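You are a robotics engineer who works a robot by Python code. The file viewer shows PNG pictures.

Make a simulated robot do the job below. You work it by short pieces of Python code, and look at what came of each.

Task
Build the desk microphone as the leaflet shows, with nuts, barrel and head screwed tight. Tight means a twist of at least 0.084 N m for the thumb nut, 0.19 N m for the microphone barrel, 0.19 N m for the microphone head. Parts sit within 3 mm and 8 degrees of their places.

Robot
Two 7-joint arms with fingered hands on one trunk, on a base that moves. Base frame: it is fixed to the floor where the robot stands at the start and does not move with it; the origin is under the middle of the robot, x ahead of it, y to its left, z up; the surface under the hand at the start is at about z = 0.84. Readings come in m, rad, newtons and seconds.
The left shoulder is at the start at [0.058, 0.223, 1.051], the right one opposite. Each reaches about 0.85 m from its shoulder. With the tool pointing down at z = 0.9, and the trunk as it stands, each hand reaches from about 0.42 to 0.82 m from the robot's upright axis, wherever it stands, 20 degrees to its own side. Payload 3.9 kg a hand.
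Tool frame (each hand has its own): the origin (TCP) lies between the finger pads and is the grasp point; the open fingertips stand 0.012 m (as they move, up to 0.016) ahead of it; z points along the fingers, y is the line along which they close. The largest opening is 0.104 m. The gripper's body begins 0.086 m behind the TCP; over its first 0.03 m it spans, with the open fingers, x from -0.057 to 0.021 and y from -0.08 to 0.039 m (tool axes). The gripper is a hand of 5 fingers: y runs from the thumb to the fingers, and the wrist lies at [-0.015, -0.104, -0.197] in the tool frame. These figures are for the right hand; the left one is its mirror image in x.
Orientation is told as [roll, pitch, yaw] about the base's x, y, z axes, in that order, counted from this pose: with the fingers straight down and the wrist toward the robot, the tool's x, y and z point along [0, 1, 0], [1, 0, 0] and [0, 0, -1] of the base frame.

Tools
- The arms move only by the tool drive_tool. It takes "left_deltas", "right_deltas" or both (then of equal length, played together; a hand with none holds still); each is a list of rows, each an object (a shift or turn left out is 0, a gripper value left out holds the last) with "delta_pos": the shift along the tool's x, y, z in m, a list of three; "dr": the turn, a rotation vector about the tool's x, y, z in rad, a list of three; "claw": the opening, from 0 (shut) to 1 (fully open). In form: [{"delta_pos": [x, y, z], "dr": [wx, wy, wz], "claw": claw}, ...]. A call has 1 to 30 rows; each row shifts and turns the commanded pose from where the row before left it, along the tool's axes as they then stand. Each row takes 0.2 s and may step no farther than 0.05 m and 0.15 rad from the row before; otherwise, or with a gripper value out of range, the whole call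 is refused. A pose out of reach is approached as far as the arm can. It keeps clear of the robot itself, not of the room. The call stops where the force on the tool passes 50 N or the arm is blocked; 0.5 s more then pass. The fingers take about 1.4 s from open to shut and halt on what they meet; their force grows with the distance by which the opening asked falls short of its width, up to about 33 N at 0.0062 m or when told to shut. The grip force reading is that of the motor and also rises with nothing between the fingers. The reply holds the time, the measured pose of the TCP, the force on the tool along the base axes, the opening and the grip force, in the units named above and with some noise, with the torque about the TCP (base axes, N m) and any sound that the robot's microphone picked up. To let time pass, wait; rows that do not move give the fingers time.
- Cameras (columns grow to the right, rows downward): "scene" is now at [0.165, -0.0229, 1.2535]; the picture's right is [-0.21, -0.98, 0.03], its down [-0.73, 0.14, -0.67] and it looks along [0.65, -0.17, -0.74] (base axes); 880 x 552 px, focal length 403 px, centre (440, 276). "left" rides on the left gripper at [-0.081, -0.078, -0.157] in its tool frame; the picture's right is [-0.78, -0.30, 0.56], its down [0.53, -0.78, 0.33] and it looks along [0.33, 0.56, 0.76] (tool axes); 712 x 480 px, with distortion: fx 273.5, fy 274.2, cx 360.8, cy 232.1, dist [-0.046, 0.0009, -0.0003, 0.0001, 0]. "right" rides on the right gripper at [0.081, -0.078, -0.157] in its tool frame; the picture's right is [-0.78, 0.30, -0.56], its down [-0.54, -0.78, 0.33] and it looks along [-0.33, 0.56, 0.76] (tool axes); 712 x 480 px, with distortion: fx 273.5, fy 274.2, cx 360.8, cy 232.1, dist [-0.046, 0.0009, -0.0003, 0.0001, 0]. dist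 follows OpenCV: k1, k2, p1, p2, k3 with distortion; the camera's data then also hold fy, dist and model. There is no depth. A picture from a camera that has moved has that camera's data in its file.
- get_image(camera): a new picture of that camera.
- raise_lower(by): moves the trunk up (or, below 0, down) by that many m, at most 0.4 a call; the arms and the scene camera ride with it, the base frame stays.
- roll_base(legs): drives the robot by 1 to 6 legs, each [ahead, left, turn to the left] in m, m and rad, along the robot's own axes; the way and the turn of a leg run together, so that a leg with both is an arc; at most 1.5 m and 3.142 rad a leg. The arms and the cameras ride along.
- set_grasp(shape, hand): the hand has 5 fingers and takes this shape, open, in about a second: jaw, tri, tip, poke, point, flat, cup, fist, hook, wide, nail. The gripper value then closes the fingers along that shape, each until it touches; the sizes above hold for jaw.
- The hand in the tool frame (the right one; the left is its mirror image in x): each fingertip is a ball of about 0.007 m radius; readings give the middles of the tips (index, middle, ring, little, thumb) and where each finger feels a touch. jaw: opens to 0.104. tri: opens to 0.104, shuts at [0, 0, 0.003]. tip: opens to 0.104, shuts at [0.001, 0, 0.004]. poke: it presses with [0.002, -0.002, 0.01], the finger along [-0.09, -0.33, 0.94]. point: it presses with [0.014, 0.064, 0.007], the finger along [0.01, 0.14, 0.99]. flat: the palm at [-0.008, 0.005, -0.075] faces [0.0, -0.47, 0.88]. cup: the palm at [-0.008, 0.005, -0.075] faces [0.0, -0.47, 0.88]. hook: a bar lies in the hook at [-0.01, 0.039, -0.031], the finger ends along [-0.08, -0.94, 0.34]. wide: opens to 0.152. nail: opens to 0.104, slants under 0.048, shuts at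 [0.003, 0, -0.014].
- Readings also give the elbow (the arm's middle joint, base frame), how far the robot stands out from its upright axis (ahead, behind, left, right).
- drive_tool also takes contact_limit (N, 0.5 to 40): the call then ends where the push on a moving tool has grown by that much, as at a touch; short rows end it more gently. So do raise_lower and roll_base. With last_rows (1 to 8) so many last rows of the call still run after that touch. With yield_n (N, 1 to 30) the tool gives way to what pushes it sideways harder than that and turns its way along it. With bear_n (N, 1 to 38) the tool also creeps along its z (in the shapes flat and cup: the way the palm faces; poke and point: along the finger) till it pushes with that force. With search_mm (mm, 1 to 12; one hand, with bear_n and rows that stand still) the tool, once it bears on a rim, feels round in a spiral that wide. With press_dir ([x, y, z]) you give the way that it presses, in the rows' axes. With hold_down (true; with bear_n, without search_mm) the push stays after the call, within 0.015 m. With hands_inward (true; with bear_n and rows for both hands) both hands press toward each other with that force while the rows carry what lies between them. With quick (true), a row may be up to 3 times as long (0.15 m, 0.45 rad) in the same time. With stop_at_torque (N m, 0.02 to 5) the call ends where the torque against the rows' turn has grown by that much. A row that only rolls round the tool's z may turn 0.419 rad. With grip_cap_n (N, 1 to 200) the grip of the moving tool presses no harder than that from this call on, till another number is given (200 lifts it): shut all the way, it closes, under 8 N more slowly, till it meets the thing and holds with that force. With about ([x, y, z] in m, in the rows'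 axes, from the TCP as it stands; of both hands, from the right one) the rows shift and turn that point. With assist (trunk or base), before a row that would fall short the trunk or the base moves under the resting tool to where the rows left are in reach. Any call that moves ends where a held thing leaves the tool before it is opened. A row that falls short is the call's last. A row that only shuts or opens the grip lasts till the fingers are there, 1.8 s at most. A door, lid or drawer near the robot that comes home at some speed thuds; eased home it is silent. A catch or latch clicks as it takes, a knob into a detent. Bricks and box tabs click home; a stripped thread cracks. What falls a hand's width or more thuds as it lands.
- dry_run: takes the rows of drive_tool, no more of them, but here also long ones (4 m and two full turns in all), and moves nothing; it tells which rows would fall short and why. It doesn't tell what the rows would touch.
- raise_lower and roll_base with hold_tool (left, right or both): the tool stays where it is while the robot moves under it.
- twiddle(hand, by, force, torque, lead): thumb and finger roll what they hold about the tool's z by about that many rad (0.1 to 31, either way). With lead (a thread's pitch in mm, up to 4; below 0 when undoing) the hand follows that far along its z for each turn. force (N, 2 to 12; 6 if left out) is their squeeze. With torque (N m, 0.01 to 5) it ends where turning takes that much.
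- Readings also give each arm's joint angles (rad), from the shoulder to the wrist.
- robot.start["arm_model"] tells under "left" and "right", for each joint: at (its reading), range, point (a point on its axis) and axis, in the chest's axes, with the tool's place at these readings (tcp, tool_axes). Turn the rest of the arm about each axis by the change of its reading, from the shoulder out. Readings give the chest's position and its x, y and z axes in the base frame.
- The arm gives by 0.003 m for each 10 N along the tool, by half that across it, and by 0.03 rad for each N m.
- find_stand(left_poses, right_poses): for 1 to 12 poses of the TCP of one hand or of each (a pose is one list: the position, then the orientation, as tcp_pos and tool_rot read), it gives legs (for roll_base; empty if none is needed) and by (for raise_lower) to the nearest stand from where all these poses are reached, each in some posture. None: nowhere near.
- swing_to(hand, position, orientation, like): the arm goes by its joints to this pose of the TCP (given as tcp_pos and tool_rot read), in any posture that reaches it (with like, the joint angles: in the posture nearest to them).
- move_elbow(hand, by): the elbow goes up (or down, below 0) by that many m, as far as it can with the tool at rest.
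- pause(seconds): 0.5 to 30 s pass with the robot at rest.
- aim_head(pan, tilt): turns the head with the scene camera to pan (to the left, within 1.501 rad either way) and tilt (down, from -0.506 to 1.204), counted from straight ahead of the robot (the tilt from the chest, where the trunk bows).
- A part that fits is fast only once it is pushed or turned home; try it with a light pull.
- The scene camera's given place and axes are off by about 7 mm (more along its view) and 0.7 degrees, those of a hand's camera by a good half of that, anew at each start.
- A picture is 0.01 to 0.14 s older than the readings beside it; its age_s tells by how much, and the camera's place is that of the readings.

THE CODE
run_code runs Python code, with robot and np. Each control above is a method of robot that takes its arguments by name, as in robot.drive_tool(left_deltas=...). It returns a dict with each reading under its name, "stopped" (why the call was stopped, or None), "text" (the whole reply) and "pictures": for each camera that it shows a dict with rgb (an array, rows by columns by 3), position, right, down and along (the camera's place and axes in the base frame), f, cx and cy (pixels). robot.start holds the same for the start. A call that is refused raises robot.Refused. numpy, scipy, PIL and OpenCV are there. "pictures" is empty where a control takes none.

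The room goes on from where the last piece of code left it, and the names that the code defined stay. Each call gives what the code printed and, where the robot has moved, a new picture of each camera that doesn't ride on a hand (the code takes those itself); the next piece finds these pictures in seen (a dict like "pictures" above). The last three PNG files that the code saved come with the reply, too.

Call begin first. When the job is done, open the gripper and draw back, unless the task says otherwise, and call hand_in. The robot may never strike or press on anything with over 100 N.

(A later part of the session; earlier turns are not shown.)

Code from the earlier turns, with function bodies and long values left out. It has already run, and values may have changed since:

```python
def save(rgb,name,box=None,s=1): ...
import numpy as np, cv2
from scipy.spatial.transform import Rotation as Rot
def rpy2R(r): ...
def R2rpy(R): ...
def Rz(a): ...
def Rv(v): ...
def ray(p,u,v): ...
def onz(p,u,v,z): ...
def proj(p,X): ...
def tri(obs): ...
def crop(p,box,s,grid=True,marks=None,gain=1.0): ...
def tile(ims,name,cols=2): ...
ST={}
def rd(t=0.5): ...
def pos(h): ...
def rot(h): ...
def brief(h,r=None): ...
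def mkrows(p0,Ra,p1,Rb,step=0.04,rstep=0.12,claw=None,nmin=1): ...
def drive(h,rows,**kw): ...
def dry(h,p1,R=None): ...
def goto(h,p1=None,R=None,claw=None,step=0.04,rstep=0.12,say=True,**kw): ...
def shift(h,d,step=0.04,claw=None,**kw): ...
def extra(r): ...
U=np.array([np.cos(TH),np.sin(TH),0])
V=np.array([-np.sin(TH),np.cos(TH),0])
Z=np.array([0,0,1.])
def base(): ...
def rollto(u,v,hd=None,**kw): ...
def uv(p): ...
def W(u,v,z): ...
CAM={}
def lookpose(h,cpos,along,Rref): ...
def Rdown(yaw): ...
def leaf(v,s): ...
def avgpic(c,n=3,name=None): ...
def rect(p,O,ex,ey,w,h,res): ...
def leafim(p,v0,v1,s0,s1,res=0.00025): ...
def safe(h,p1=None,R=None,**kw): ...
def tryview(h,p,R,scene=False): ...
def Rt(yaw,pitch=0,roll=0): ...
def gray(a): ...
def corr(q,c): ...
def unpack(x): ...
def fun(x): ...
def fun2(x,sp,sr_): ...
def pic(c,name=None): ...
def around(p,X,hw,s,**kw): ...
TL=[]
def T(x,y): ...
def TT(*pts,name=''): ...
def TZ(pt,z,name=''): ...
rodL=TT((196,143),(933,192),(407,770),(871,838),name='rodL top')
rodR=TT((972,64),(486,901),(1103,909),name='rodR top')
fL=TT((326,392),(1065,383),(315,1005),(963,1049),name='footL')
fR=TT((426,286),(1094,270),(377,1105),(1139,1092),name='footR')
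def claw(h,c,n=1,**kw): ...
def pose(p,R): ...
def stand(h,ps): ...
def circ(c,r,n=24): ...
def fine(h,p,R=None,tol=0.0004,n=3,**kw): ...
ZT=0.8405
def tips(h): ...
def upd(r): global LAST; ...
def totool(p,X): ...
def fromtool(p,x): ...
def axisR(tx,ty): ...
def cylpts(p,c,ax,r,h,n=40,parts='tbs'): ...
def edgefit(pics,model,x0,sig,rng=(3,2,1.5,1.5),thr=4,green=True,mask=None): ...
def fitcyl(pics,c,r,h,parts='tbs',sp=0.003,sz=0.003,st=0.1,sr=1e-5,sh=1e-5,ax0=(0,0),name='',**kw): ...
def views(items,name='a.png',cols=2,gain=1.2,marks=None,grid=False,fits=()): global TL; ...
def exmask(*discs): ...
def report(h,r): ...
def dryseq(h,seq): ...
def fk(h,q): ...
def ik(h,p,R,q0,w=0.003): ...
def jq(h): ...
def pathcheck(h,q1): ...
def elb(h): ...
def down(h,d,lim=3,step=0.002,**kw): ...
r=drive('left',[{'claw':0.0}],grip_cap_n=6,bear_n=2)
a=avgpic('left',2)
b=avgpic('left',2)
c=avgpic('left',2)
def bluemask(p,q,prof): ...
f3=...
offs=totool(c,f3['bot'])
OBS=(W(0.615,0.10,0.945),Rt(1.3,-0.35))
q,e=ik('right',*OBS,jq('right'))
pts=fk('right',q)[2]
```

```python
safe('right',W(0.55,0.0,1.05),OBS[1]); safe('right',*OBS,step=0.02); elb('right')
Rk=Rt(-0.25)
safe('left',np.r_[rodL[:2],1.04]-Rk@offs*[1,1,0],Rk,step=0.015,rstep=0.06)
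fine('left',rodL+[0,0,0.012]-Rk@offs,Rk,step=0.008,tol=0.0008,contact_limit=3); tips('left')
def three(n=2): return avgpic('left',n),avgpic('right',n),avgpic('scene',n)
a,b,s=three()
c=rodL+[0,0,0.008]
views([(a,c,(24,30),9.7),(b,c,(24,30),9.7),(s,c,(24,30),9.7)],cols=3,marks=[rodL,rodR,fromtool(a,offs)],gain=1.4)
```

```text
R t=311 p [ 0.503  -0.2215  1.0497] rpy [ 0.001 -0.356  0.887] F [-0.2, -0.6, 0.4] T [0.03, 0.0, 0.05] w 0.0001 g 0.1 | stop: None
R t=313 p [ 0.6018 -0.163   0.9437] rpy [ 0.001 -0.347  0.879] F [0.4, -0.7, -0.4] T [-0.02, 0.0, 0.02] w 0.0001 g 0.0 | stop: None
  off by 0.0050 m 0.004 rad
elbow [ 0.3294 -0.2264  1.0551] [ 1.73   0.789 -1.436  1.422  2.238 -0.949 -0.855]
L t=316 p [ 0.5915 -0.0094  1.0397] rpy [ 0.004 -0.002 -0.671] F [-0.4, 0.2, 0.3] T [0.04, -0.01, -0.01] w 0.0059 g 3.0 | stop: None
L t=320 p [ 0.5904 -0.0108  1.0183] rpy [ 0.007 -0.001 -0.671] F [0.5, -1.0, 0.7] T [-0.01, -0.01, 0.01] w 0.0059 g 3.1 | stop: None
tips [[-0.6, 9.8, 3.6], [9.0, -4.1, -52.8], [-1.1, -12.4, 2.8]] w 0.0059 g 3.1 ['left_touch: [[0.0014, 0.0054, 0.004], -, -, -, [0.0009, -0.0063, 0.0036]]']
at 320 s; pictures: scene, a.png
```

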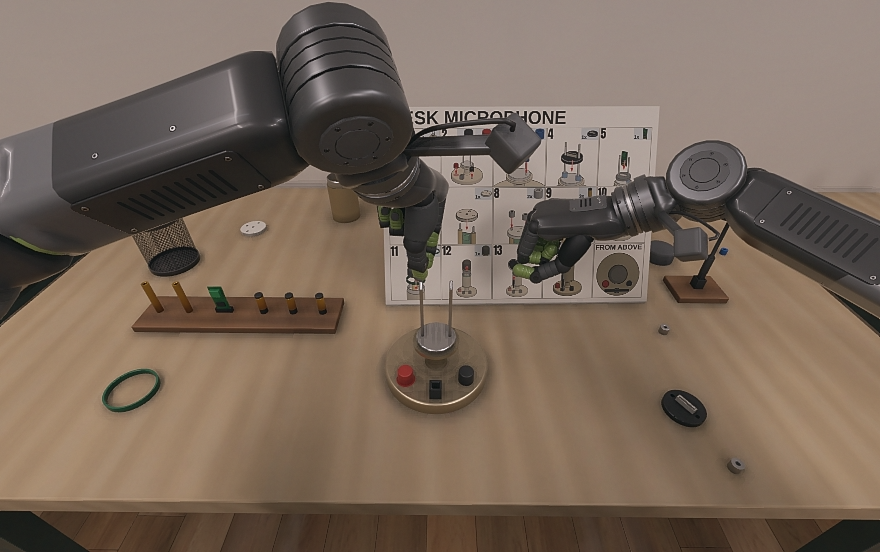

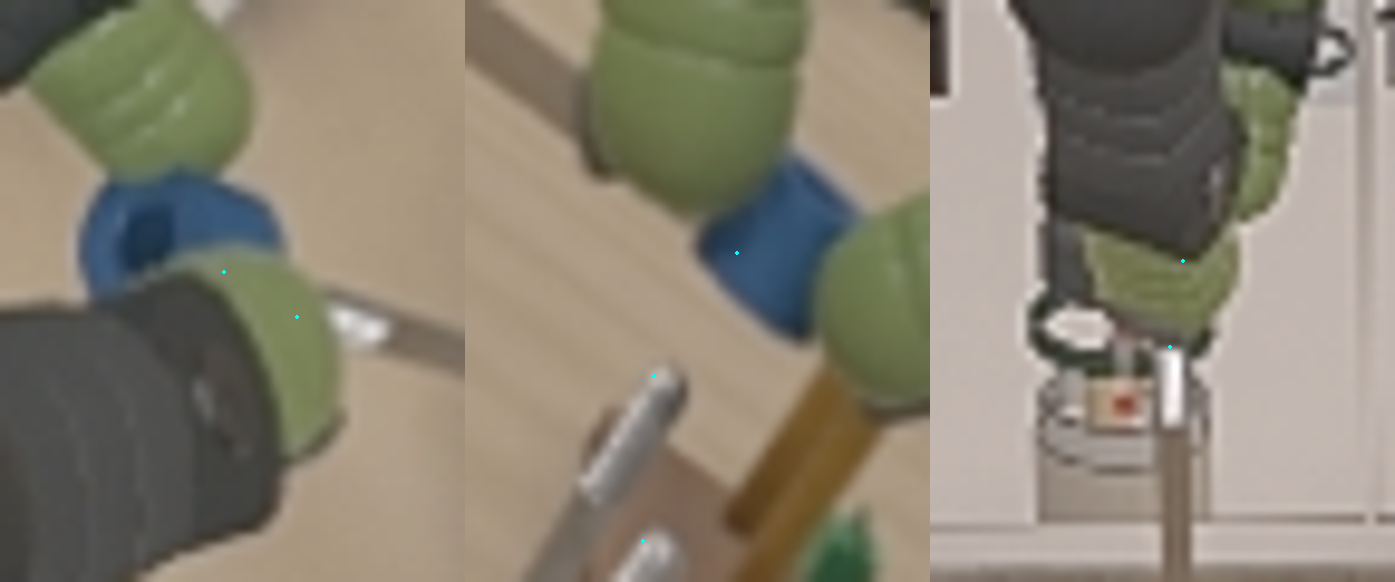

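```python
def virt(p,X,w,h,res):
    d=np.array(X)-p['position']; L=np.linalg.norm(d); al=d/L; rt=np.cross(al,Z); rt/=np.linalg.norm(rt); dn=np.cross(al,rt)
    img=rect(p,X-rt*w/2-dn*h/2,rt,dn,w,h,res)
    return dict(rgb=img,position=p['position'],right=rt,down=dn,along=al,f=L/res,cx=w/2/res,cy=h/2/res,src=p,**{k:p[k] for k in('tcp','R') if k in p})
def up(pics,X,w=0.04,h=0.05,px=460,name='a.png',cols=3,fits=(),marks=None,gain=1.4,vl=()):
    global TL
    TL=[]; ims=[]; res=w/px
    Xs=X if isinstance(X,list) else [X]*len(pics)
    for p,X_ in zip(pics,Xs):
        v=virt(p,X_,w,h,res); ms=([] if marks is None else list(marks))+[q for f in fits for q in f['pts'](p)[::2]]
        for c in vl: ms+=[np.r_[c[:2],z] for z in np.arange(X_[2]-h,X_[2]+h,h/16)]
        box=[0,0,v['rgb'].shape[1],v['rgb'].shape[0]]
        ims.append(crop(v,box,1,grid=False,gain=gain,marks=np.atleast_2d(proj(v,np.array(ms))) if ms else None)); TL.append([v,box,1])
    w_=max(i.width for i in ims); h_=max(i.height for i in ims)
    for k,t in enumerate(TL): t.append(((k%cols)*w_,(k//cols)*h_,w_,h_))
    tile(ims,name,cols)
def fitrod(pics,c,z0=0.93,z1=0.98,r=0.002,name='rod',**kw):
    def model(p,x): return cylpts(p,np.array([x[0],x[1],z1]),Z,x[2],z1-z0,parts='s')
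    x,info=edgefit(pics,model,[c[0],c[1],r],[0.003,0.003,0.0003],**kw)
    o=dict(top=np.r_[x[:2],c[2]],r=x[2],pts=lambda p:model(p,x)[0]); print(name,uv(o['top']),'r %.4f'%x[2],info); return o
rf=fitrod([a,b],rodL-[0,0,0]+0.001*U,0.95,0.982)
sf=fitcyl([a,b],fromtool(a,[0.002,-0.0014,0.0024])+0.001*U,0.0059,0.0096,sr=0.0001,sz=0.002,st=0.1,name='blue',mask=bluemask)
print('offset',uv(sf['bot']-rf['top']))
up([a,b,s],rodL+[0,0,0.002],0.04,0.06,fits=[rf,sf],vl=[rf['top']])
```

```text
rod [0.5441 0.2335 0.9939] r 0.0019 {'n': [42, 41], 'inl': 77, 'med': 0.04}
blue top [0.5453 0.2329 1.0139] bot [0.5448 0.2327 1.0043] lean(u,v) deg [3.1 1.3] r 0.0059 h 0.0096 {'n': [26, 26], 'inl': 43, 'med': 0.11}
offset [ 0.0007 -0.0008  0.0105]
at 320 s; pictures: a.png
```

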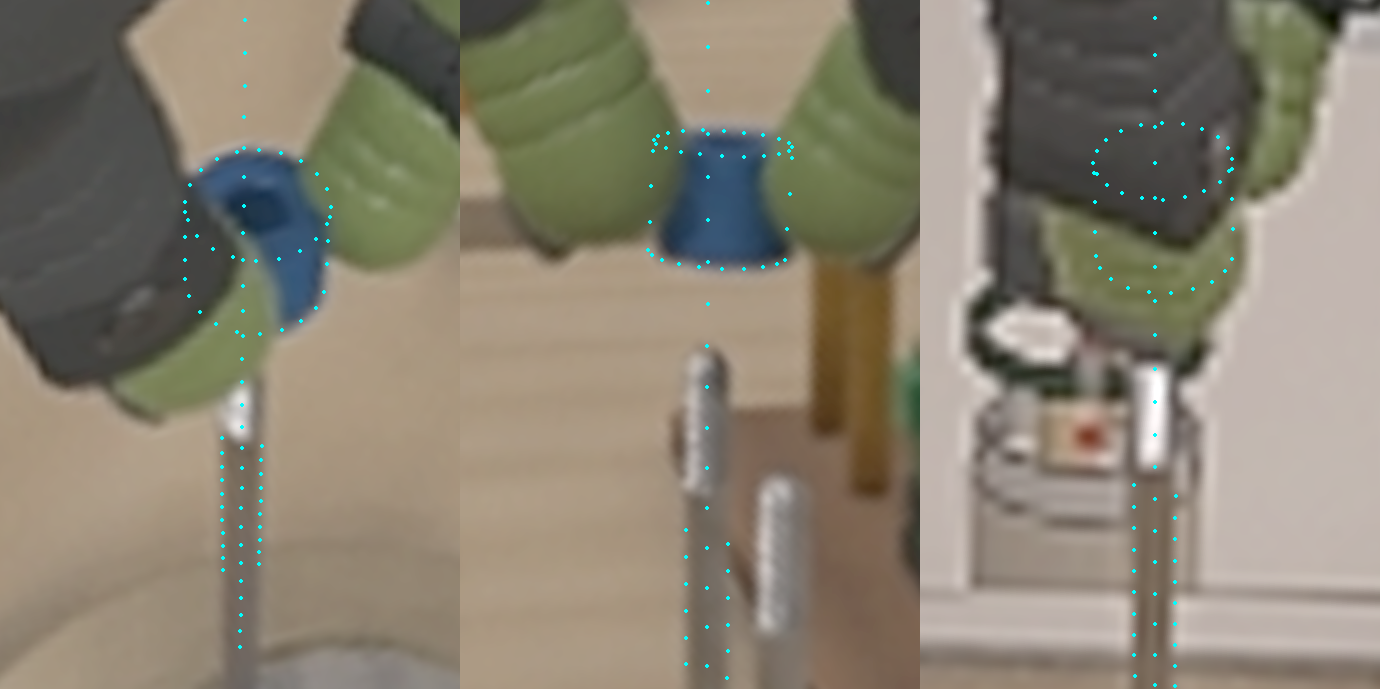

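```python
def servo(h,xy,z1,dz=0.0015,lim=2.5,gain=0.7,R=None,verbose=False,fmax=None):
    """descend (or rise) to TCP height z1, holding TCP xy by feedback"""
    R=rot(h) if R is None else R; log=[]; st=None
    for i in range(200):
        p=pos(h); rem=z1-p[2]
        if abs(rem)<0.0005 and i>0: break
        d=np.r_[np.clip(gain*(np.array(xy)[:2]-p[:2]),-0.002,0.002),np.clip(rem,-dz,dz)]
        Rn=rot(h); dr=0.5*Rot.from_matrix(Rn.T@R).as_rotvec()
        r=drive(h,[{'delta_pos':[float(x) for x in Rn.T@d],'dr':[float(x) for x in dr]},{},{}],contact_limit=lim)
        F=np.array(r.get(h+'_mean force',r[h+'_contact_force'])); e=pos(h)[:2]-np.array(xy)[:2]
        log.append([pos(h)[2]*1000,e@U[:2]*1000,e@V[:2]*1000,*uv(F),r[h+'_grip_width']*1000])
        snd=[l for l in extra(r) if l.startswith('heard')]
        if snd: print(snd,pos(h)[2])
        if r['stopped']: st=r['stopped'][:70]; break
        if fmax and np.linalg.norm(F)>fmax: st='force'; break
        if len(log)>6 and abs(log[-1][0]-log[-6][0])<0.4: st='no progress'; break
    log=np.array(log)
    print(np.round(log if verbose else log[-1:],1),'stop:',st,'max|e| %.1f'%np.abs(log[:,1:3]).max())
    return st
xy=pos('left')[:2]-(sf['bot']-rf['top'])[:2]
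servo('left',xy,pos('left')[2]-0.0065,dz=0.001,R=Rk,verbose=True); rd()
a,b,s=three()
sf2=fitcyl([a,b],sf['top']+pos('left')-sf_tcp if 'sf_tcp' in globals() else np.r_[rf['top'][:2]+0.0005*U[:2],sf['top'][2]-0.0065],0.0059,0.0096,sr=0.0001,sz=0.002,st=0.1,name='blue',mask=bluemask)
rf=fitrod([a,b],rf['top'],0.95,0.982); print('offset',uv(sf2['bot']-rf['top']))
up([a,b],rodL+[0,0,0.002],0.04,0.04,fits=[rf,sf2],vl=[rf['top']])
```

```text
[[1016.7   -0.8    2.2   -0.    -0.2   -0.3    5.9]
 [1015.9    0.9   -0.4    0.3   -0.1   -0.5    5.9]
 [1014.6    1.5    1.3   -0.2   -0.3   -0.1    5.9]
 [1013.6    0.8   -0.1    0.2    0.1   -0.6    5.9]
 [1013.4    0.1    0.2    0.2   -0.4   -0.3    5.9]
 [1012.3    0.5   -1.     0.5    0.4   -0.2    5.9]] stop: None max|e| 2.2
blue top [0.5447 0.233  1.0084] bot [0.5444 0.2332 0.9989] lean(u,v) deg [ 1.6 -0.7] r 0.0058 h 0.0096 {'n': [30, 39], 'inl': 46, 'med': 0.22}
rod [0.5445 0.2357 0.9939] r 0.0019 {'n': [40, 41], 'inl': 76, 'med': 0.04}
offset [-0.0001 -0.0026  0.005 ]
at 325 s; pictures: scene, a.png
```

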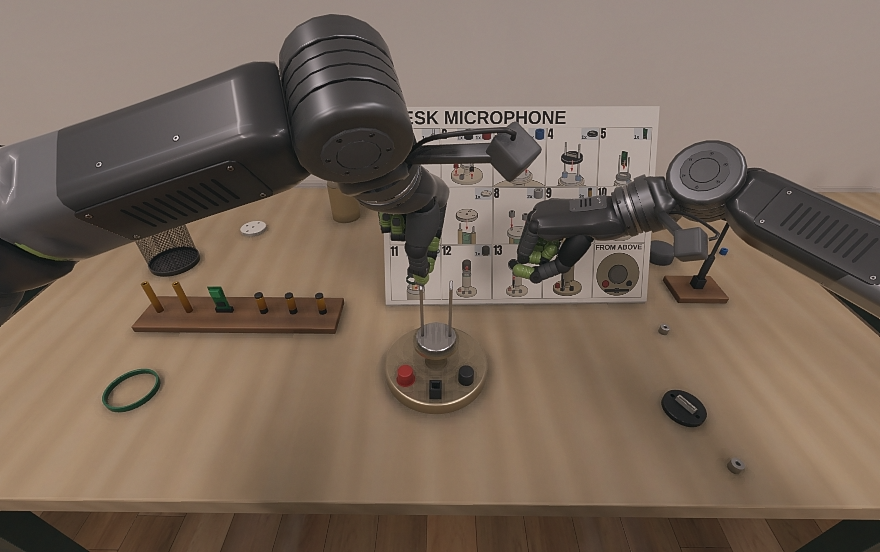

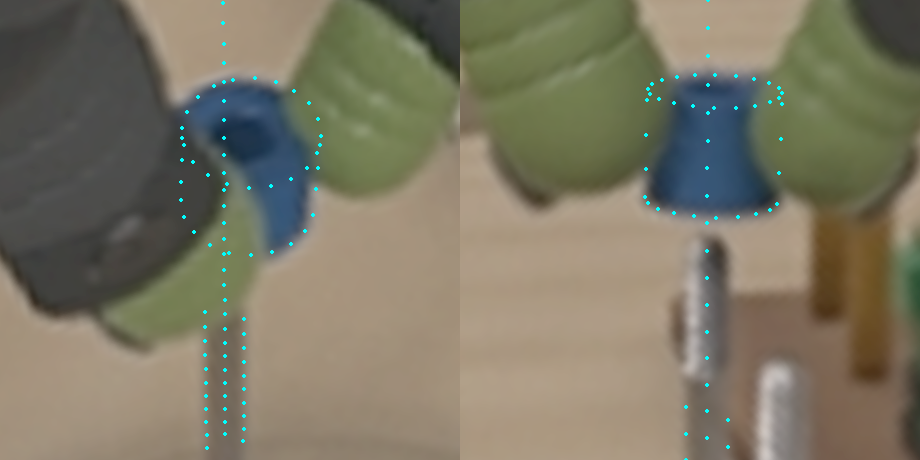

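```python
import io, contextlib
def quiet(f,*a,**k):
    with contextlib.redirect_stdout(io.StringIO()): return f(*a,**k)
def nudge(h,d,lim=2.5,n=2):
    r=drive(h,[{'delta_pos':[float(x) for x in rot(h).T@np.array(d)]}]+[{}]*n,contact_limit=lim); st=r['stopped']
    snd=[l for l in extra(r) if l.startswith('heard')]
    if snd: print(snd)
    rd(); return st
stool=totool(a,sf2['top'])
def meas():
    global a,b,sf,rf
    a,b=avgpic('left',1),avgpic('right',1)
    rf=quiet(fitrod,[a,b],rf['top'],0.945,0.975,rng=(4,3,2,1.5))
    c0=fromtool(a,stool)
    sf=quiet(fitcyl,[a,b],c0,0.0059,0.0096,sr=0.0001,sz=0.002,st=0.03,ax0=(0,0),mask=bluemask,rng=(4,3,2,1.5))
    return sf['bot']-rf['top']
for i in range(6):
    o=meas(); print('off',uv(o)*1000,'tcp',uv(pos('left'))*1000,'rod',uv(rf['top'])*1000)
    if np.linalg.norm(o[:2])<0.0005: break
    nudge('left',-0.6*o*[1,1,0])
up([a,b],rodL+[0,0,0.002],0.04,0.04,fits=[rf,sf],vl=[rf['top']])
```

```text
off [-0.0668 -2.5913  5.0098] tcp [ 543.81    229.6204 1012.4   ] rod [544.5312 235.7206 993.8601]
off [ 0.032  -0.9365  4.1106] tcp [ 543.4043  231.5192 1010.8   ] rod [544.4938 235.5538 993.8601]
off [-0.8955 -0.9143  4.9742] tcp [ 542.1149  231.7124 1011.3   ] rod [544.3984 235.0454 993.8601]
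off [ 0.0141 -0.4043  4.2829] tcp [ 542.9882  232.2097 1011.8   ] rod [544.4463 235.1808 993.8601]
at 329 s; pictures: scene, a.png
```

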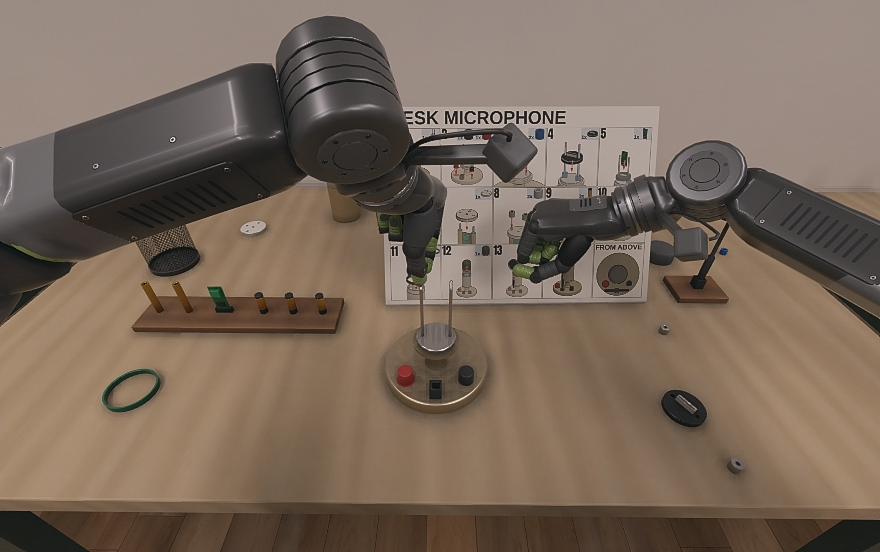

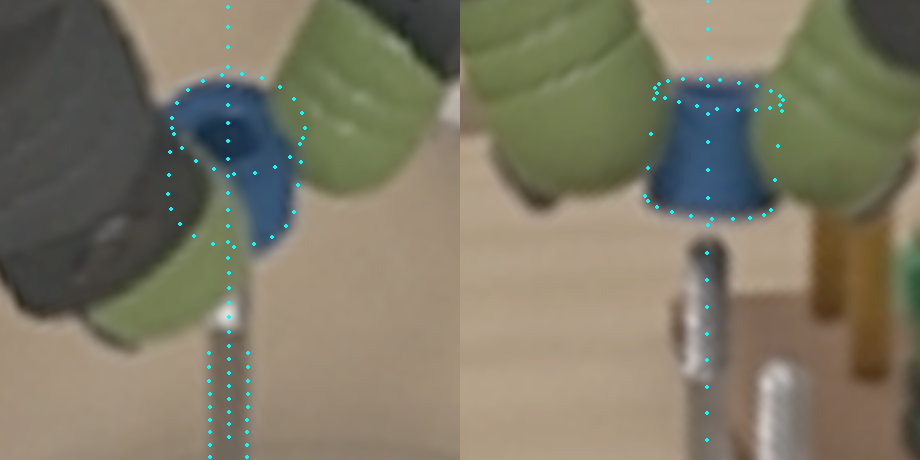

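```python
for i in range(8):
    dz=-0.0015 if np.linalg.norm(o[:2])<0.0009 or o[2]<0 else 0
    st=nudge('left',-0.6*o*[1,1,0]+[0,0,dz],lim=2)
    o=meas(); F=uv(np.array(ST['left_mean force']))
    print('off',(uv(o)*1000).round(1),'tcp',(uv(pos('left'))*1000).round(1),'F',F.round(1),'intool',(totool(a,sf['top'])*1000).round(1),ST['left_grip_width'],st and 'STOP')
    if st or o[2]<-0.004 or F[2]>1.2: break
up([a,b],rodL+[0,0,0.002],0.04,0.04,fits=[rf,sf],vl=[rf['top']])
```

```text
off [ 0.1 -0.2  2.2] tcp [ 543.1  231.8 1008.6] F [-0.  -0.2 -0.2] intool [3.2 1.3 3. ] 0.0059 None
off [0.7 1.9 1.9] tcp [ 542.4  232.3 1009.8] F [-0.1  0.2 -0.2] intool [4.8 1.7 4.4] 0.0059 None
off [-0.6 -0.2  1.8] tcp [ 541.6  233.  1009.7] F [-0.3 -0.1  0. ] intool [3.2 2.1 4.5] 0.0059 None
off [-0.  -0.6  0.1] tcp [ 543.1  232.  1007.1] F [ 0.  -0.1 -0.3] intool [3.8 1.5 3.6] 0.0059 None
off [ 0.3 -0.5 -1.2] tcp [ 543.1  231.8 1005.2] F [0.3 0.1 0.4] intool [3.  1.3 2.9] 0.0059 None
off [-0.1 -0.9 -3.1] tcp [ 543.3  231.6 1004.4] F [-0.2 -0.1 -0.4] intool [3.  1.1 4.1] 0.0059 None
off [ 0.6  0.2 -4.4] tcp [ 544.5  233.2 1003.9] F [-0.3 -0.7  0.4] intool [3.2 0.6 5.2] 0.0059 None
at 338 s; pictures: scene, a.png
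```

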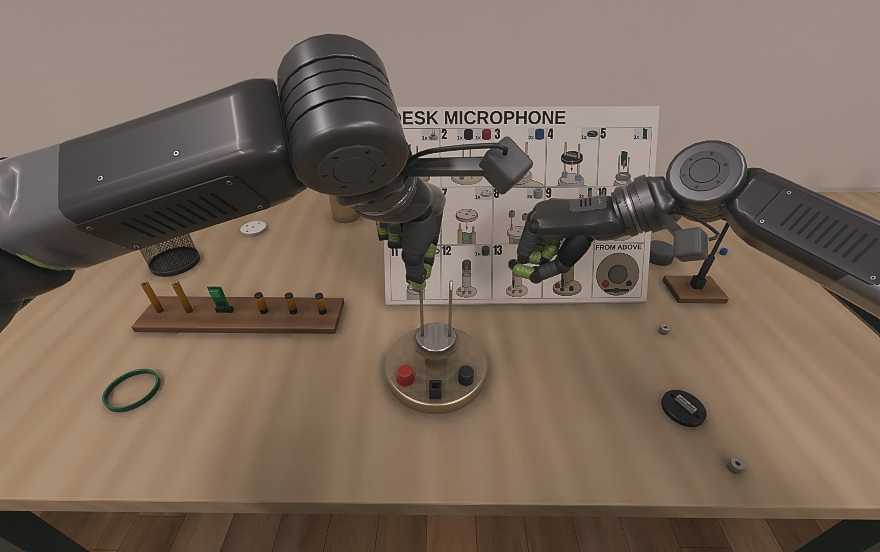

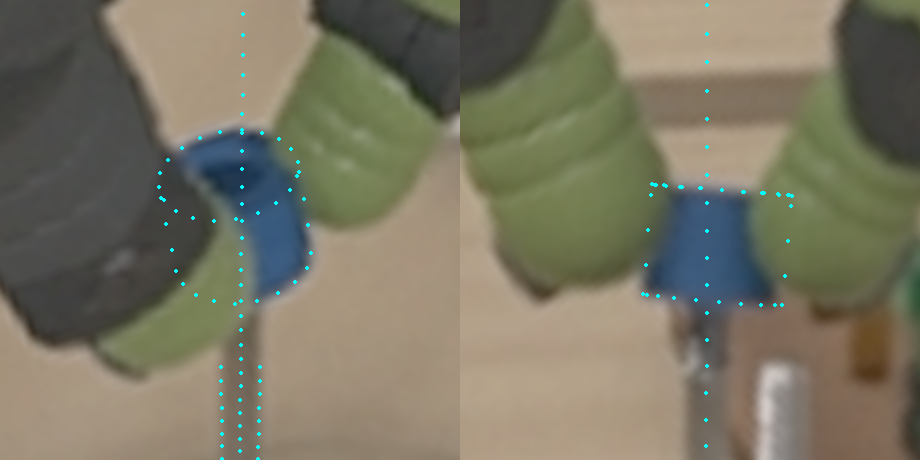

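```python
def meas():
    global a,b,sf,rf
    a,b=avgpic('left',1),avgpic('right',1)
    rf=quiet(fitrod,[a,b],rf['top'],0.945,0.97,rng=(4,3,2,1.5))
    c0=fromtool(a,stool)
    sf=quiet(fitcyl,[a,b],c0,0.0059,0.0096,sr=0.0001,sz=0.002,st=0.2,ax0=(0,0),mask=bluemask,rng=(4,3,2,1.5))
    return sf['top']-rf['top'],sf['bot']-rf['top']
print(uv(sf['top']-rf['top'])*1000)
for i in range(3):
    ot=sf['top']-rf['top']
    st=nudge('left',-0.55*ot*[1,1,0]+[0,0,-0.0003],lim=2)
    ot,ob=meas(); F=uv(np.array(ST['left_mean force']))
    print('top',(uv(ot)*1000).round(1),'bot',(uv(ob)*1000).round(1),'tcp',(uv(pos('left'))*1000).round(1),'F',F.round(1),st and 'STOP')
    if np.linalg.norm(ot[:2])<0.0007: break
up([a,b],rodL+[0,0,0.0],0.04,0.04,fits=[rf,sf],vl=[rf['top']])
```

```text
[1.8058 2.57   4.8652]
top [-0.2  0.2  4.1] bot [-0.9 -0.2 -5.5] tcp [ 542.   231.9 1002.1] F [ 0.3 -0.  -0. ] None
at 339 s; pictures: scene, a.png
```

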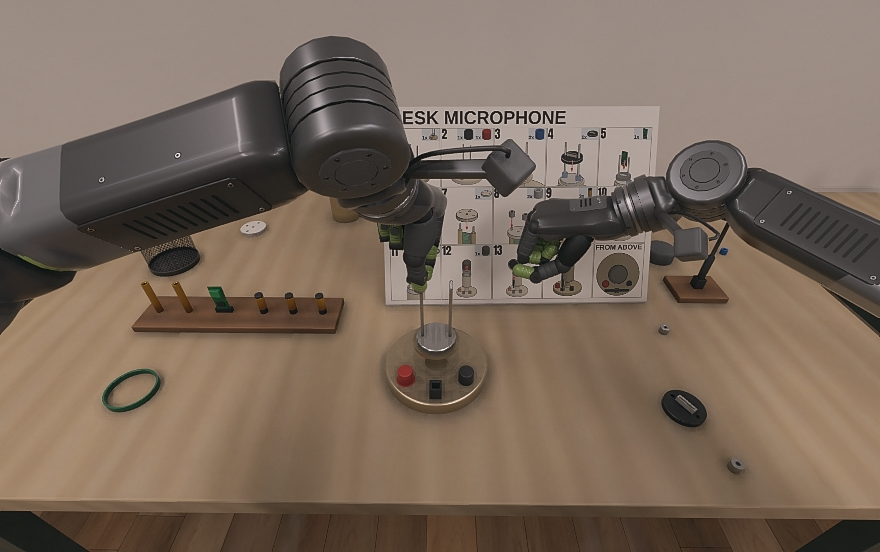

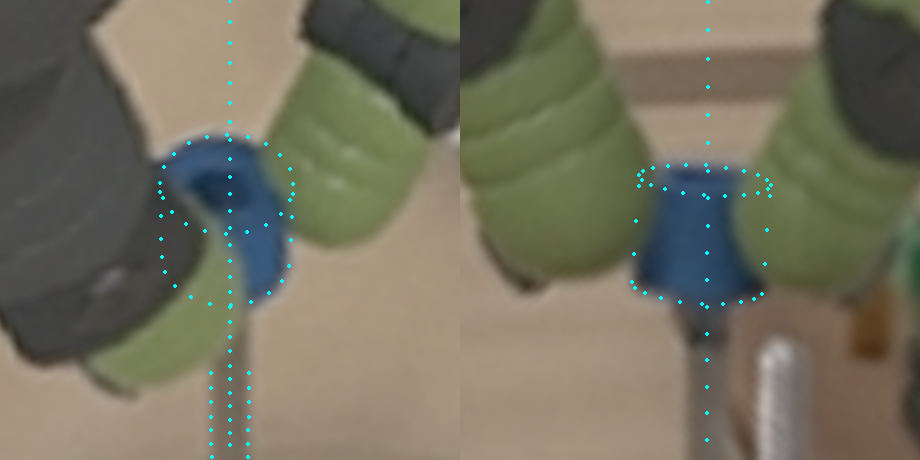

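```python
xy=pos('left')[:2]+0.0003*U[:2]
st=down('left',0.012,2.5,step=0.002)
Rl=Rk@Rv([0,-0.38,0])
print(dryseq('left',[(np.r_[xy,0.985],Rl),(np.r_[xy,0.925],Rl)]))
if not st:
    goto('left',np.r_[xy,0.985],Rl,rstep=0.04,contact_limit=3); rd(); tips('left')
    a,b,s=three(1)
    up([a,b,s],np.r_[rodL[:2],0.99],0.08,0.09,vl=[rf['top']])
```

```text
down: [0.5425 0.2324 0.9895] F [-0.1 -1.   0.6] w 0.0059 stop: None []
every row is in reach
L t=344 p [ 0.5895 -0.0083  0.986 ] rpy [-0.374  0.003 -0.667] F [0.4, 0.0, -0.1] T [-0.02, -0.01, -0.01] w 0.0058 g 3.0 | stop: None
tips [[-0.6, 9.8, 3.6], [9.0, -4.1, -52.8], [-0.5, -10.0, 3.4]] w 0.0058 g 2.5 ['left_touch: [[0.002, 0.0048, 0.0045], -, -, -, [0.0015, -0.0052, 0.0017]]']
at 344 s; pictures: scene, a.png
```

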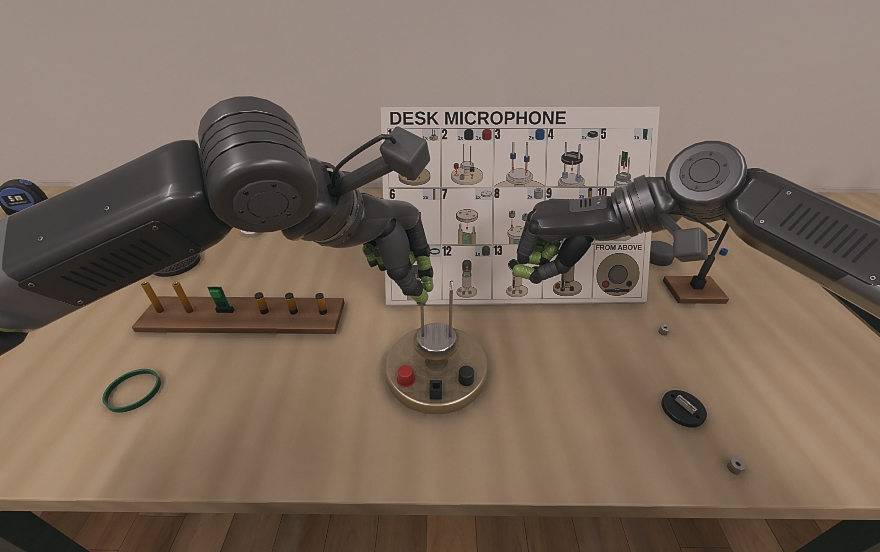

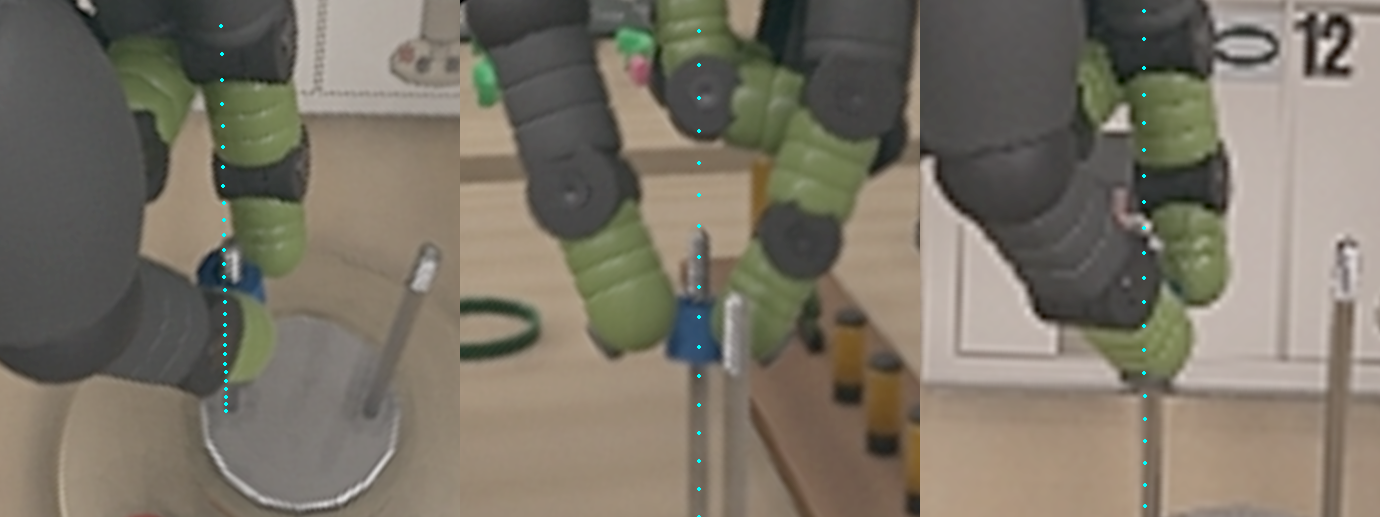

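```python
st=down('left',0.035,3,step=0.004)
if not st: st=down('left',0.029,3,step=0.003)
tips('left')
claw('left',0.22); rd()
shift('left',0.03*(Rk@[1,0,0])+[0,0,0.012],step=0.005,contact_limit=3); print(ST['stopped'])
safe('left',W(0.55,0.33,1.0),Rk,step=0.02); rd()
a,b,s=three(1)
up([a,b,s],np.r_[rodL[:2],0.935],0.08,0.09,marks=[fL,fR])
```

```text
down: [0.541  0.2309 0.9523] F [ 0.4 -0.1  0.2] w 0.0057 stop: None []
down: [0.5418 0.2317 0.9218] F [-0.1  0.2  0.2] w 0.0056 stop: None []
tips [[-0.6, 9.8, 3.6], [9.0, -4.1, -52.8], [-0.1, -10.2, 2.5]] w 0.0056 g 3.2 ['left_touch: [[0.0017, 0.0037, 0.0034], -, -, -, [0.0019, -0.0049, 0.0032]]']
None
L t=356 p [0.6345 0.08   1.0018] rpy [-0.002 -0.002 -0.671] F [-0.7, -0.6, 0.5] T [0.02, 0.0, 0.01] w 0.022 g 0.1 | stop: None
at 356 s; pictures: scene, a.png
```

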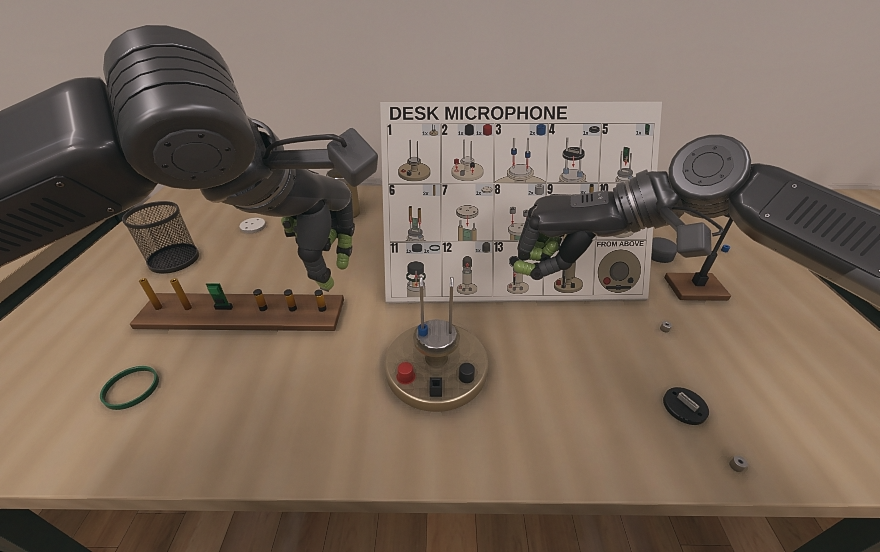

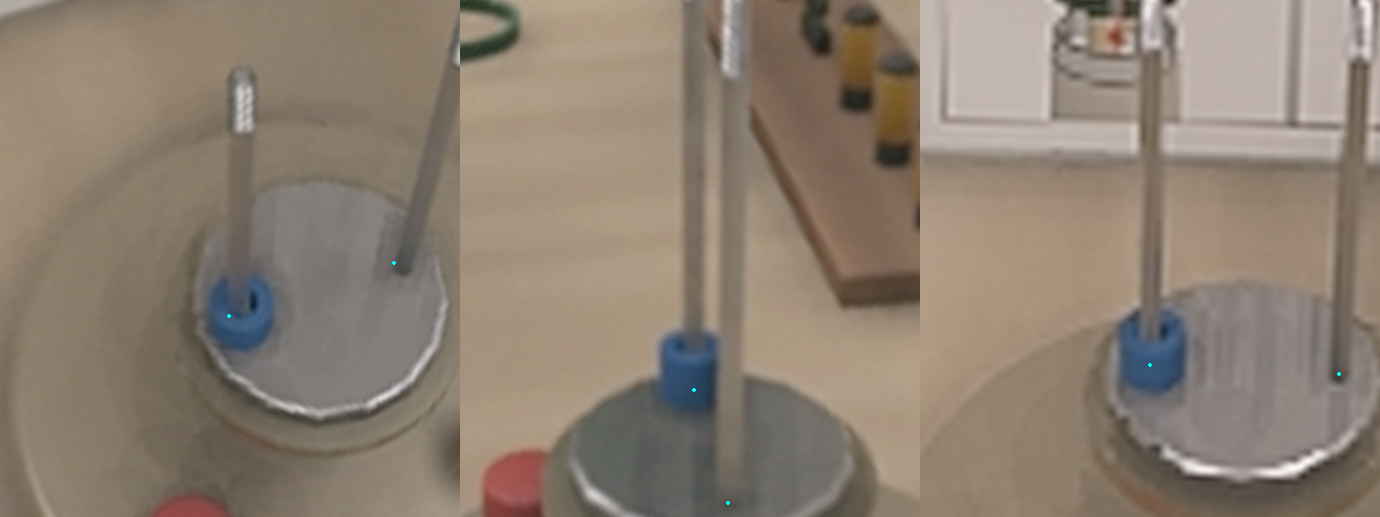

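```python
safe('left',W(0.45,0.42,1.13),Rt(0))
safe('right',W(0.5,0.0,1.05),Rt(1.0,-0.2)); safe('right',W(0.44,-0.06,1.14),Rt(0.6))
upd(robot.set_grasp(shape='tip',hand='right')); claw('right',0.24)
rollto(0.03,-0.12); rollto(0.13,-0.12)
upd(robot.aim_head(pan=-0.2,tilt=0.55)); s=avgpic('scene',2,'rt_s'); b=avgpic('right',2,'rt_b')
print(uv(pos('right')),uv(pos('left')))
views([(s,W(0.8,-0.2,0.92),(130,110),3.2),(b,W(0.8,-0.2,0.92),(130,110),2.2)],gain=1.4)
```

```text
L t=358 p [0.5812 0.1987 1.1306] rpy [ 0.006 -0.001 -0.42 ] F [-0.3, -0.2, -0.5] T [-0.06, 0.02, 0.01] w 0.022 g 0.0 | stop: None
R t=359 p [ 0.4572 -0.1988  1.0531] rpy [-0.003 -0.195  0.576] F [0.2, 0.0, 0.6] T [0.0, 0.04, 0.02] w 0.0001 g 0.0 | stop: None
  off by 0.0052 m 0.009 rad
R t=360 p [ 0.3769 -0.2361  1.1374] rpy [ 0.003 -0.004  0.183] F [0.6, -0.2, 0.1] T [0.06, 0.03, 0.0] w 0.0001 g 0.0 | stop: None
base uv [ 0.0294 -0.1249 -0.41  ] None []
base uv [ 0.1301 -0.1194 -0.415 ] None []
[ 0.5424 -0.3917  1.1375] [0.5511 0.0878 1.1312]
at 369 s; pictures: scene, a.png
```

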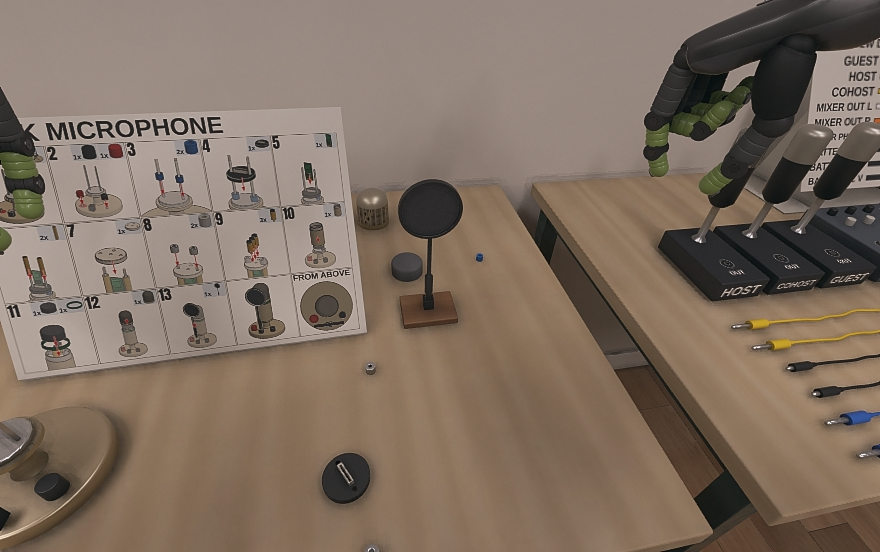

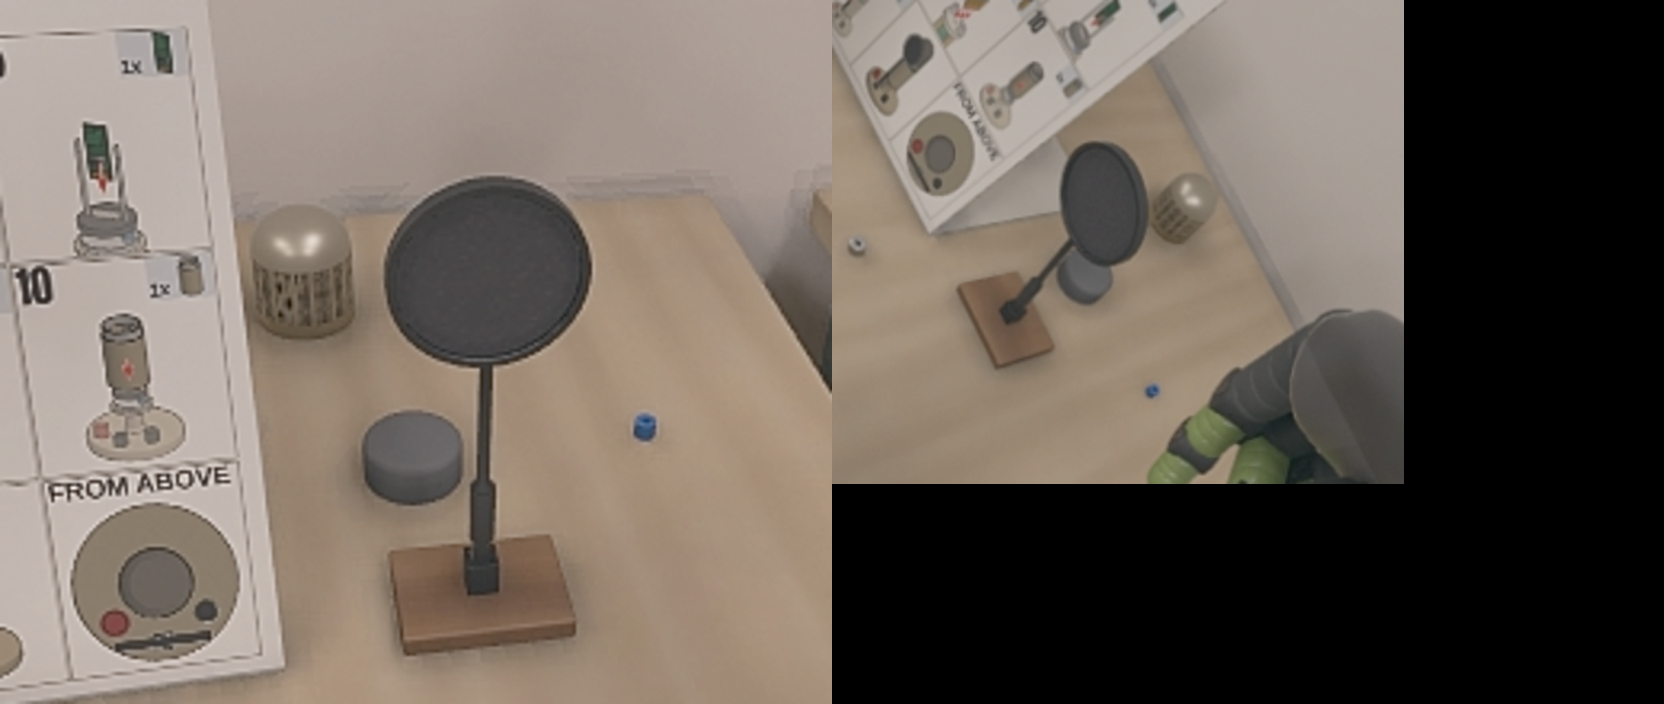

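```python
bl2=TT((645,420),(1154,390),name='blue2'); foam=TT((412,443),(1089,272),name='foam top'); popc=TT((488,270),(1104,203),name='pop centre'); pops=TT((481,555),(1018,305),name='pop socket top'); headp=TT((304,308),(1175,222),name='head base')
print('neighbour mics',uv(onz(s,700,241,0.88)),uv(onz(s,750,234,0.88)), 'table right edge',uv(onz(s,710,540,ZT)))
for y in (0.8,1.0,1.2):
    Rk=Rt(y); q,e=ik('right',np.r_[bl2[:2],0.852],Rk,jq('right')); pts=fk('right',q)[2]
    print(y,q,round(e,4),'elbow',uv(pts[3]),'wrist',uv(pts[5]),'cam',uv(np.r_[bl2[:2],0.852]+Rk@CAM['right']['t']),dryseq('right',[(W(0.7,-0.38,1.1),Rk),(np.r_[bl2[:2],1.0],Rk),(np.r_[bl2[:2],0.85],Rk)]))
```

```text
blue2 [ 0.8158 -0.3255  0.8512] [0.0008, 0.0008]
foam top [ 0.8038 -0.1963  0.8609] [0.0003, 0.0003]
pop centre [ 0.7064 -0.2147  1.0204] [0.0003, 0.0003]
pop socket top [ 0.7062 -0.2142  0.8716] [0.0008, 0.0008]
head base [ 0.9817 -0.1519  0.8348] [0.0005, 0.0005]
neighbour mics [ 0.7602 -0.7097  0.88  ] [ 0.7659 -0.8187  0.88  ] table right edge [ 0.3594 -0.4296  0.8405]
0.8 [ 1.4925  0.557  -1.0785  0.9879  1.4883 -1.1746 -0.4839] 0.0 elbow [ 0.4667 -0.4952  1.001 ] wrist [ 0.7538 -0.4108  1.0493] cam [ 0.7042 -0.3262  1.0091] every row is in reach
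1.0 [ 1.5162  0.494  -1.0481  0.8256  1.5911 -1.2686 -0.7837] 0.0 elbow [ 0.4771 -0.477   1.0062] wrist [ 0.7719 -0.4214  1.0493] cam [ 0.7066 -0.3484  1.0091] every row is in reach
1.2 [ 1.5635  0.3992 -1.0263  0.5981  1.6554 -1.391  -1.088 ] 0.0 elbow [ 0.491  -0.4485  1.0185] wrist [ 0.7918 -0.4282  1.0493] cam [ 0.7133 -0.3696  1.0091] every row is in reach
at 369 s; pictures: scene
```

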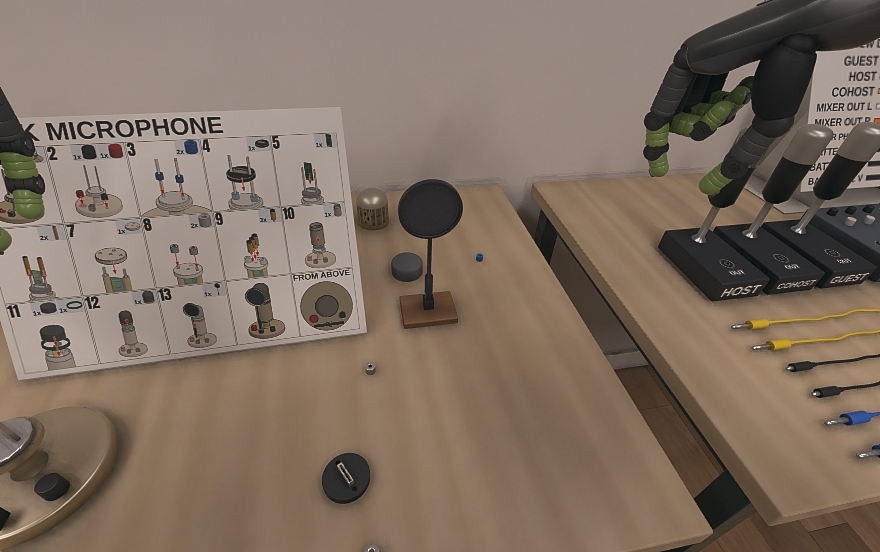

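```python
def approach_small(h,top,r,hh,Rk,aim=(0,-0.0007),name=''):
    """open tips down to the table round a small upright cylinder, centred by the hand's own camera"""
    global a,ff
    safe(h,np.r_[top[:2],0.90],Rk,step=0.015,contact_limit=3,say=False); rd(); a=avgpic(h,2)
    ff=fitcyl([a],np.r_[top[:2],ZT+hh],r,hh,sr=0.0003,sz=0.0002,sh=0.0005,st=1e-4,name=name,rng=(5,4,3,2,1.5))
    goto(h,np.r_[ff['top'][:2],0.858],Rk,step=0.008,contact_limit=3,say=False)
    for i in range(4):
        down(h,0.012 if i==0 else 0.005,2.5); zt=pos(h)[2]-0.012; a=avgpic(h,2)
        ff=quiet(fitcyl,[a],np.r_[ff['top'][:2],zt+hh],r,hh,sr=0.0002,sz=0.0001,sh=0.0004,st=1e-4,rng=(4,3,2,1.5)); t=totool(a,ff['top']); print(' in tool',t*1000,'r %.4f h %.4f'%(ff['r'],ff['h']))
        e=t[:2]-np.array(aim)
        if abs(e[0])<0.0006 and abs(e[1])<0.0012: break
        if i<3: nudge(h,rot(h)@np.r_[0.8*e,-0.0015])
    tips(h)
Rk=Rt(0.9)
safe('right',W(0.7,-0.38,1.1),Rk); safe('right',np.r_[bl2[:2],1.0],Rk,step=0.03); elb('right')
approach_small('right',bl2,0.0059,0.0096,Rk,name='blue2'); elb('right')
views([(a,ff['top'],(45,40),6)],fits=[ff],marks=[fromtool(a,t) for t in ST['right_fingertips']],gain=1.4)
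```

```text
R t=370 p [ 0.4844 -0.628   1.1016] rpy [-0.002 -0.003  0.481] F [0.0, -0.4, -0.5] T [0.02, 0.0, -0.01] w 0.0227 g 0.0 | stop: None
R t=372 p [ 0.6128 -0.6307  0.9981] rpy [0.004 0.001 0.481] F [-0.1, 0.4, -0.7] T [-0.01, -0.03, -0.03] w 0.0227 g 0.0 | stop: None
elbow [ 0.4763 -0.4809  1.1138] [ 1.955  0.511 -1.457  0.791  1.916 -1.321 -0.604]
blue2 top [ 0.8132 -0.3279  0.8501] bot [ 0.8132 -0.3279  0.8499] lean(u,v) deg [-0.  0.] r 0.0057 h 0.0002 {'n': [70], 'inl': 60, 'med': 0.09}
down: [ 0.8123 -0.3278  0.8515] F [-0.3  0.3  1. ] w 0.0247 stop: stopped in row 5 (right hand): the force on the tool changed []
 in tool [-0.8225  1.6195  2.3998] r 0.0055 h 0.0097
down: [ 0.8136 -0.3271  0.8526] F [-0.1 -0.   0.5] w 0.0253 stop: stopped in row 3 (right hand): the force on the tool changed []
 in tool [ 0.063  -1.9455  2.4017] r 0.0054 h 0.0095
down: [ 0.812  -0.3288  0.8527] F [-0.2  0.1  0.8] w 0.0258 stop: stopped in row 3 (right hand): the force on the tool changed []
 in tool [0.5489 0.3798 2.4002] r 0.0053 h 0.0100
tips [[0.1, 20.7, 3.3], [-9.1, -3.9, -47.0], [0.2, -19.8, 3.1]] w 0.0258 g 0.0 ['right_touch: [[0.003, 0.0205, 0.0117], -, -, -, -]']
elbow [ 0.4678 -0.5111  1.0408] [ 1.698  0.607 -1.484  0.976  1.864 -1.056 -0.623]
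at 388 s; pictures: scene, a.png
```

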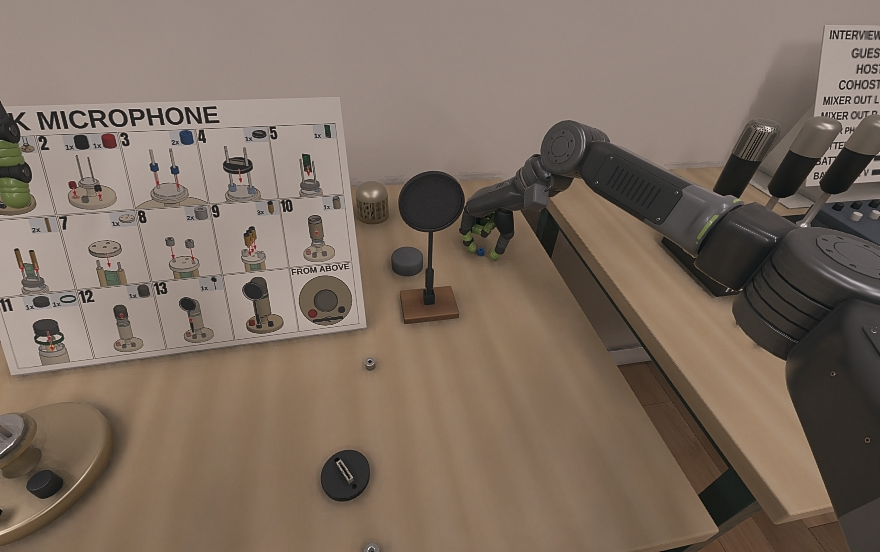

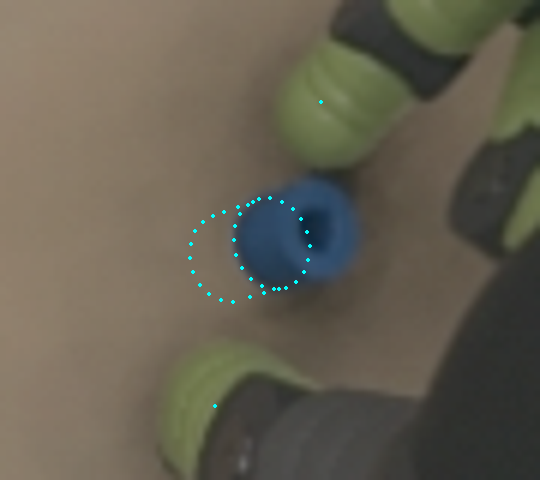

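```python
def recentre(h,top,r,hh,aim=(0,-0.0003),n=4):
    global a,ff
    ff=dict(top=top)
    for i in range(n):
        zt=pos(h)[2]-0.012; a=avgpic(h,2)
        ff=quiet(fitcyl,[a],np.r_[ff['top'][:2],zt+hh],r,hh,sr=0.0001,sz=0.0001,sh=1e-5,st=1e-4,rng=(3,2,1.5)); t=totool(a,ff['top']); print(' in tool',t*1000,'r %.4f'%ff['r'])
        e=t[:2]-np.array(aim)
        if (abs(e[0])<0.0006 and abs(e[1])<0.0012) or i==n-1: break
        nudge(h,[0,0,0.0015]); nudge(h,rot(h)@np.r_[0.85*e,0]); quiet(down,h,0.005,2.5)
    tips(h)
top=TZ((313,229),pos('right')[2]-0.012+0.0096)
recentre('right',top,0.0059,0.0096)
views([(a,ff['top'],(45,40),6)],fits=[ff],marks=[fromtool(a,t) for t in ST['right_fingertips']],gain=1.4)
```

```text
[ 0.8181 -0.3276  0.8503]
 in tool [-4.6669  5.2246  2.3975] r 0.0059
 in tool [-0.2076  0.0671  2.3967] r 0.0059
tips [[0.1, 20.7, 3.3], [-9.1, -3.9, -47.0], [0.2, -20.8, 2.0]] w 0.0271 g 0.1 ['right_touch: [[0.0032, 0.0219, 0.0118], -, -, -, -]']
at 392 s; pictures: scene, a.png
```

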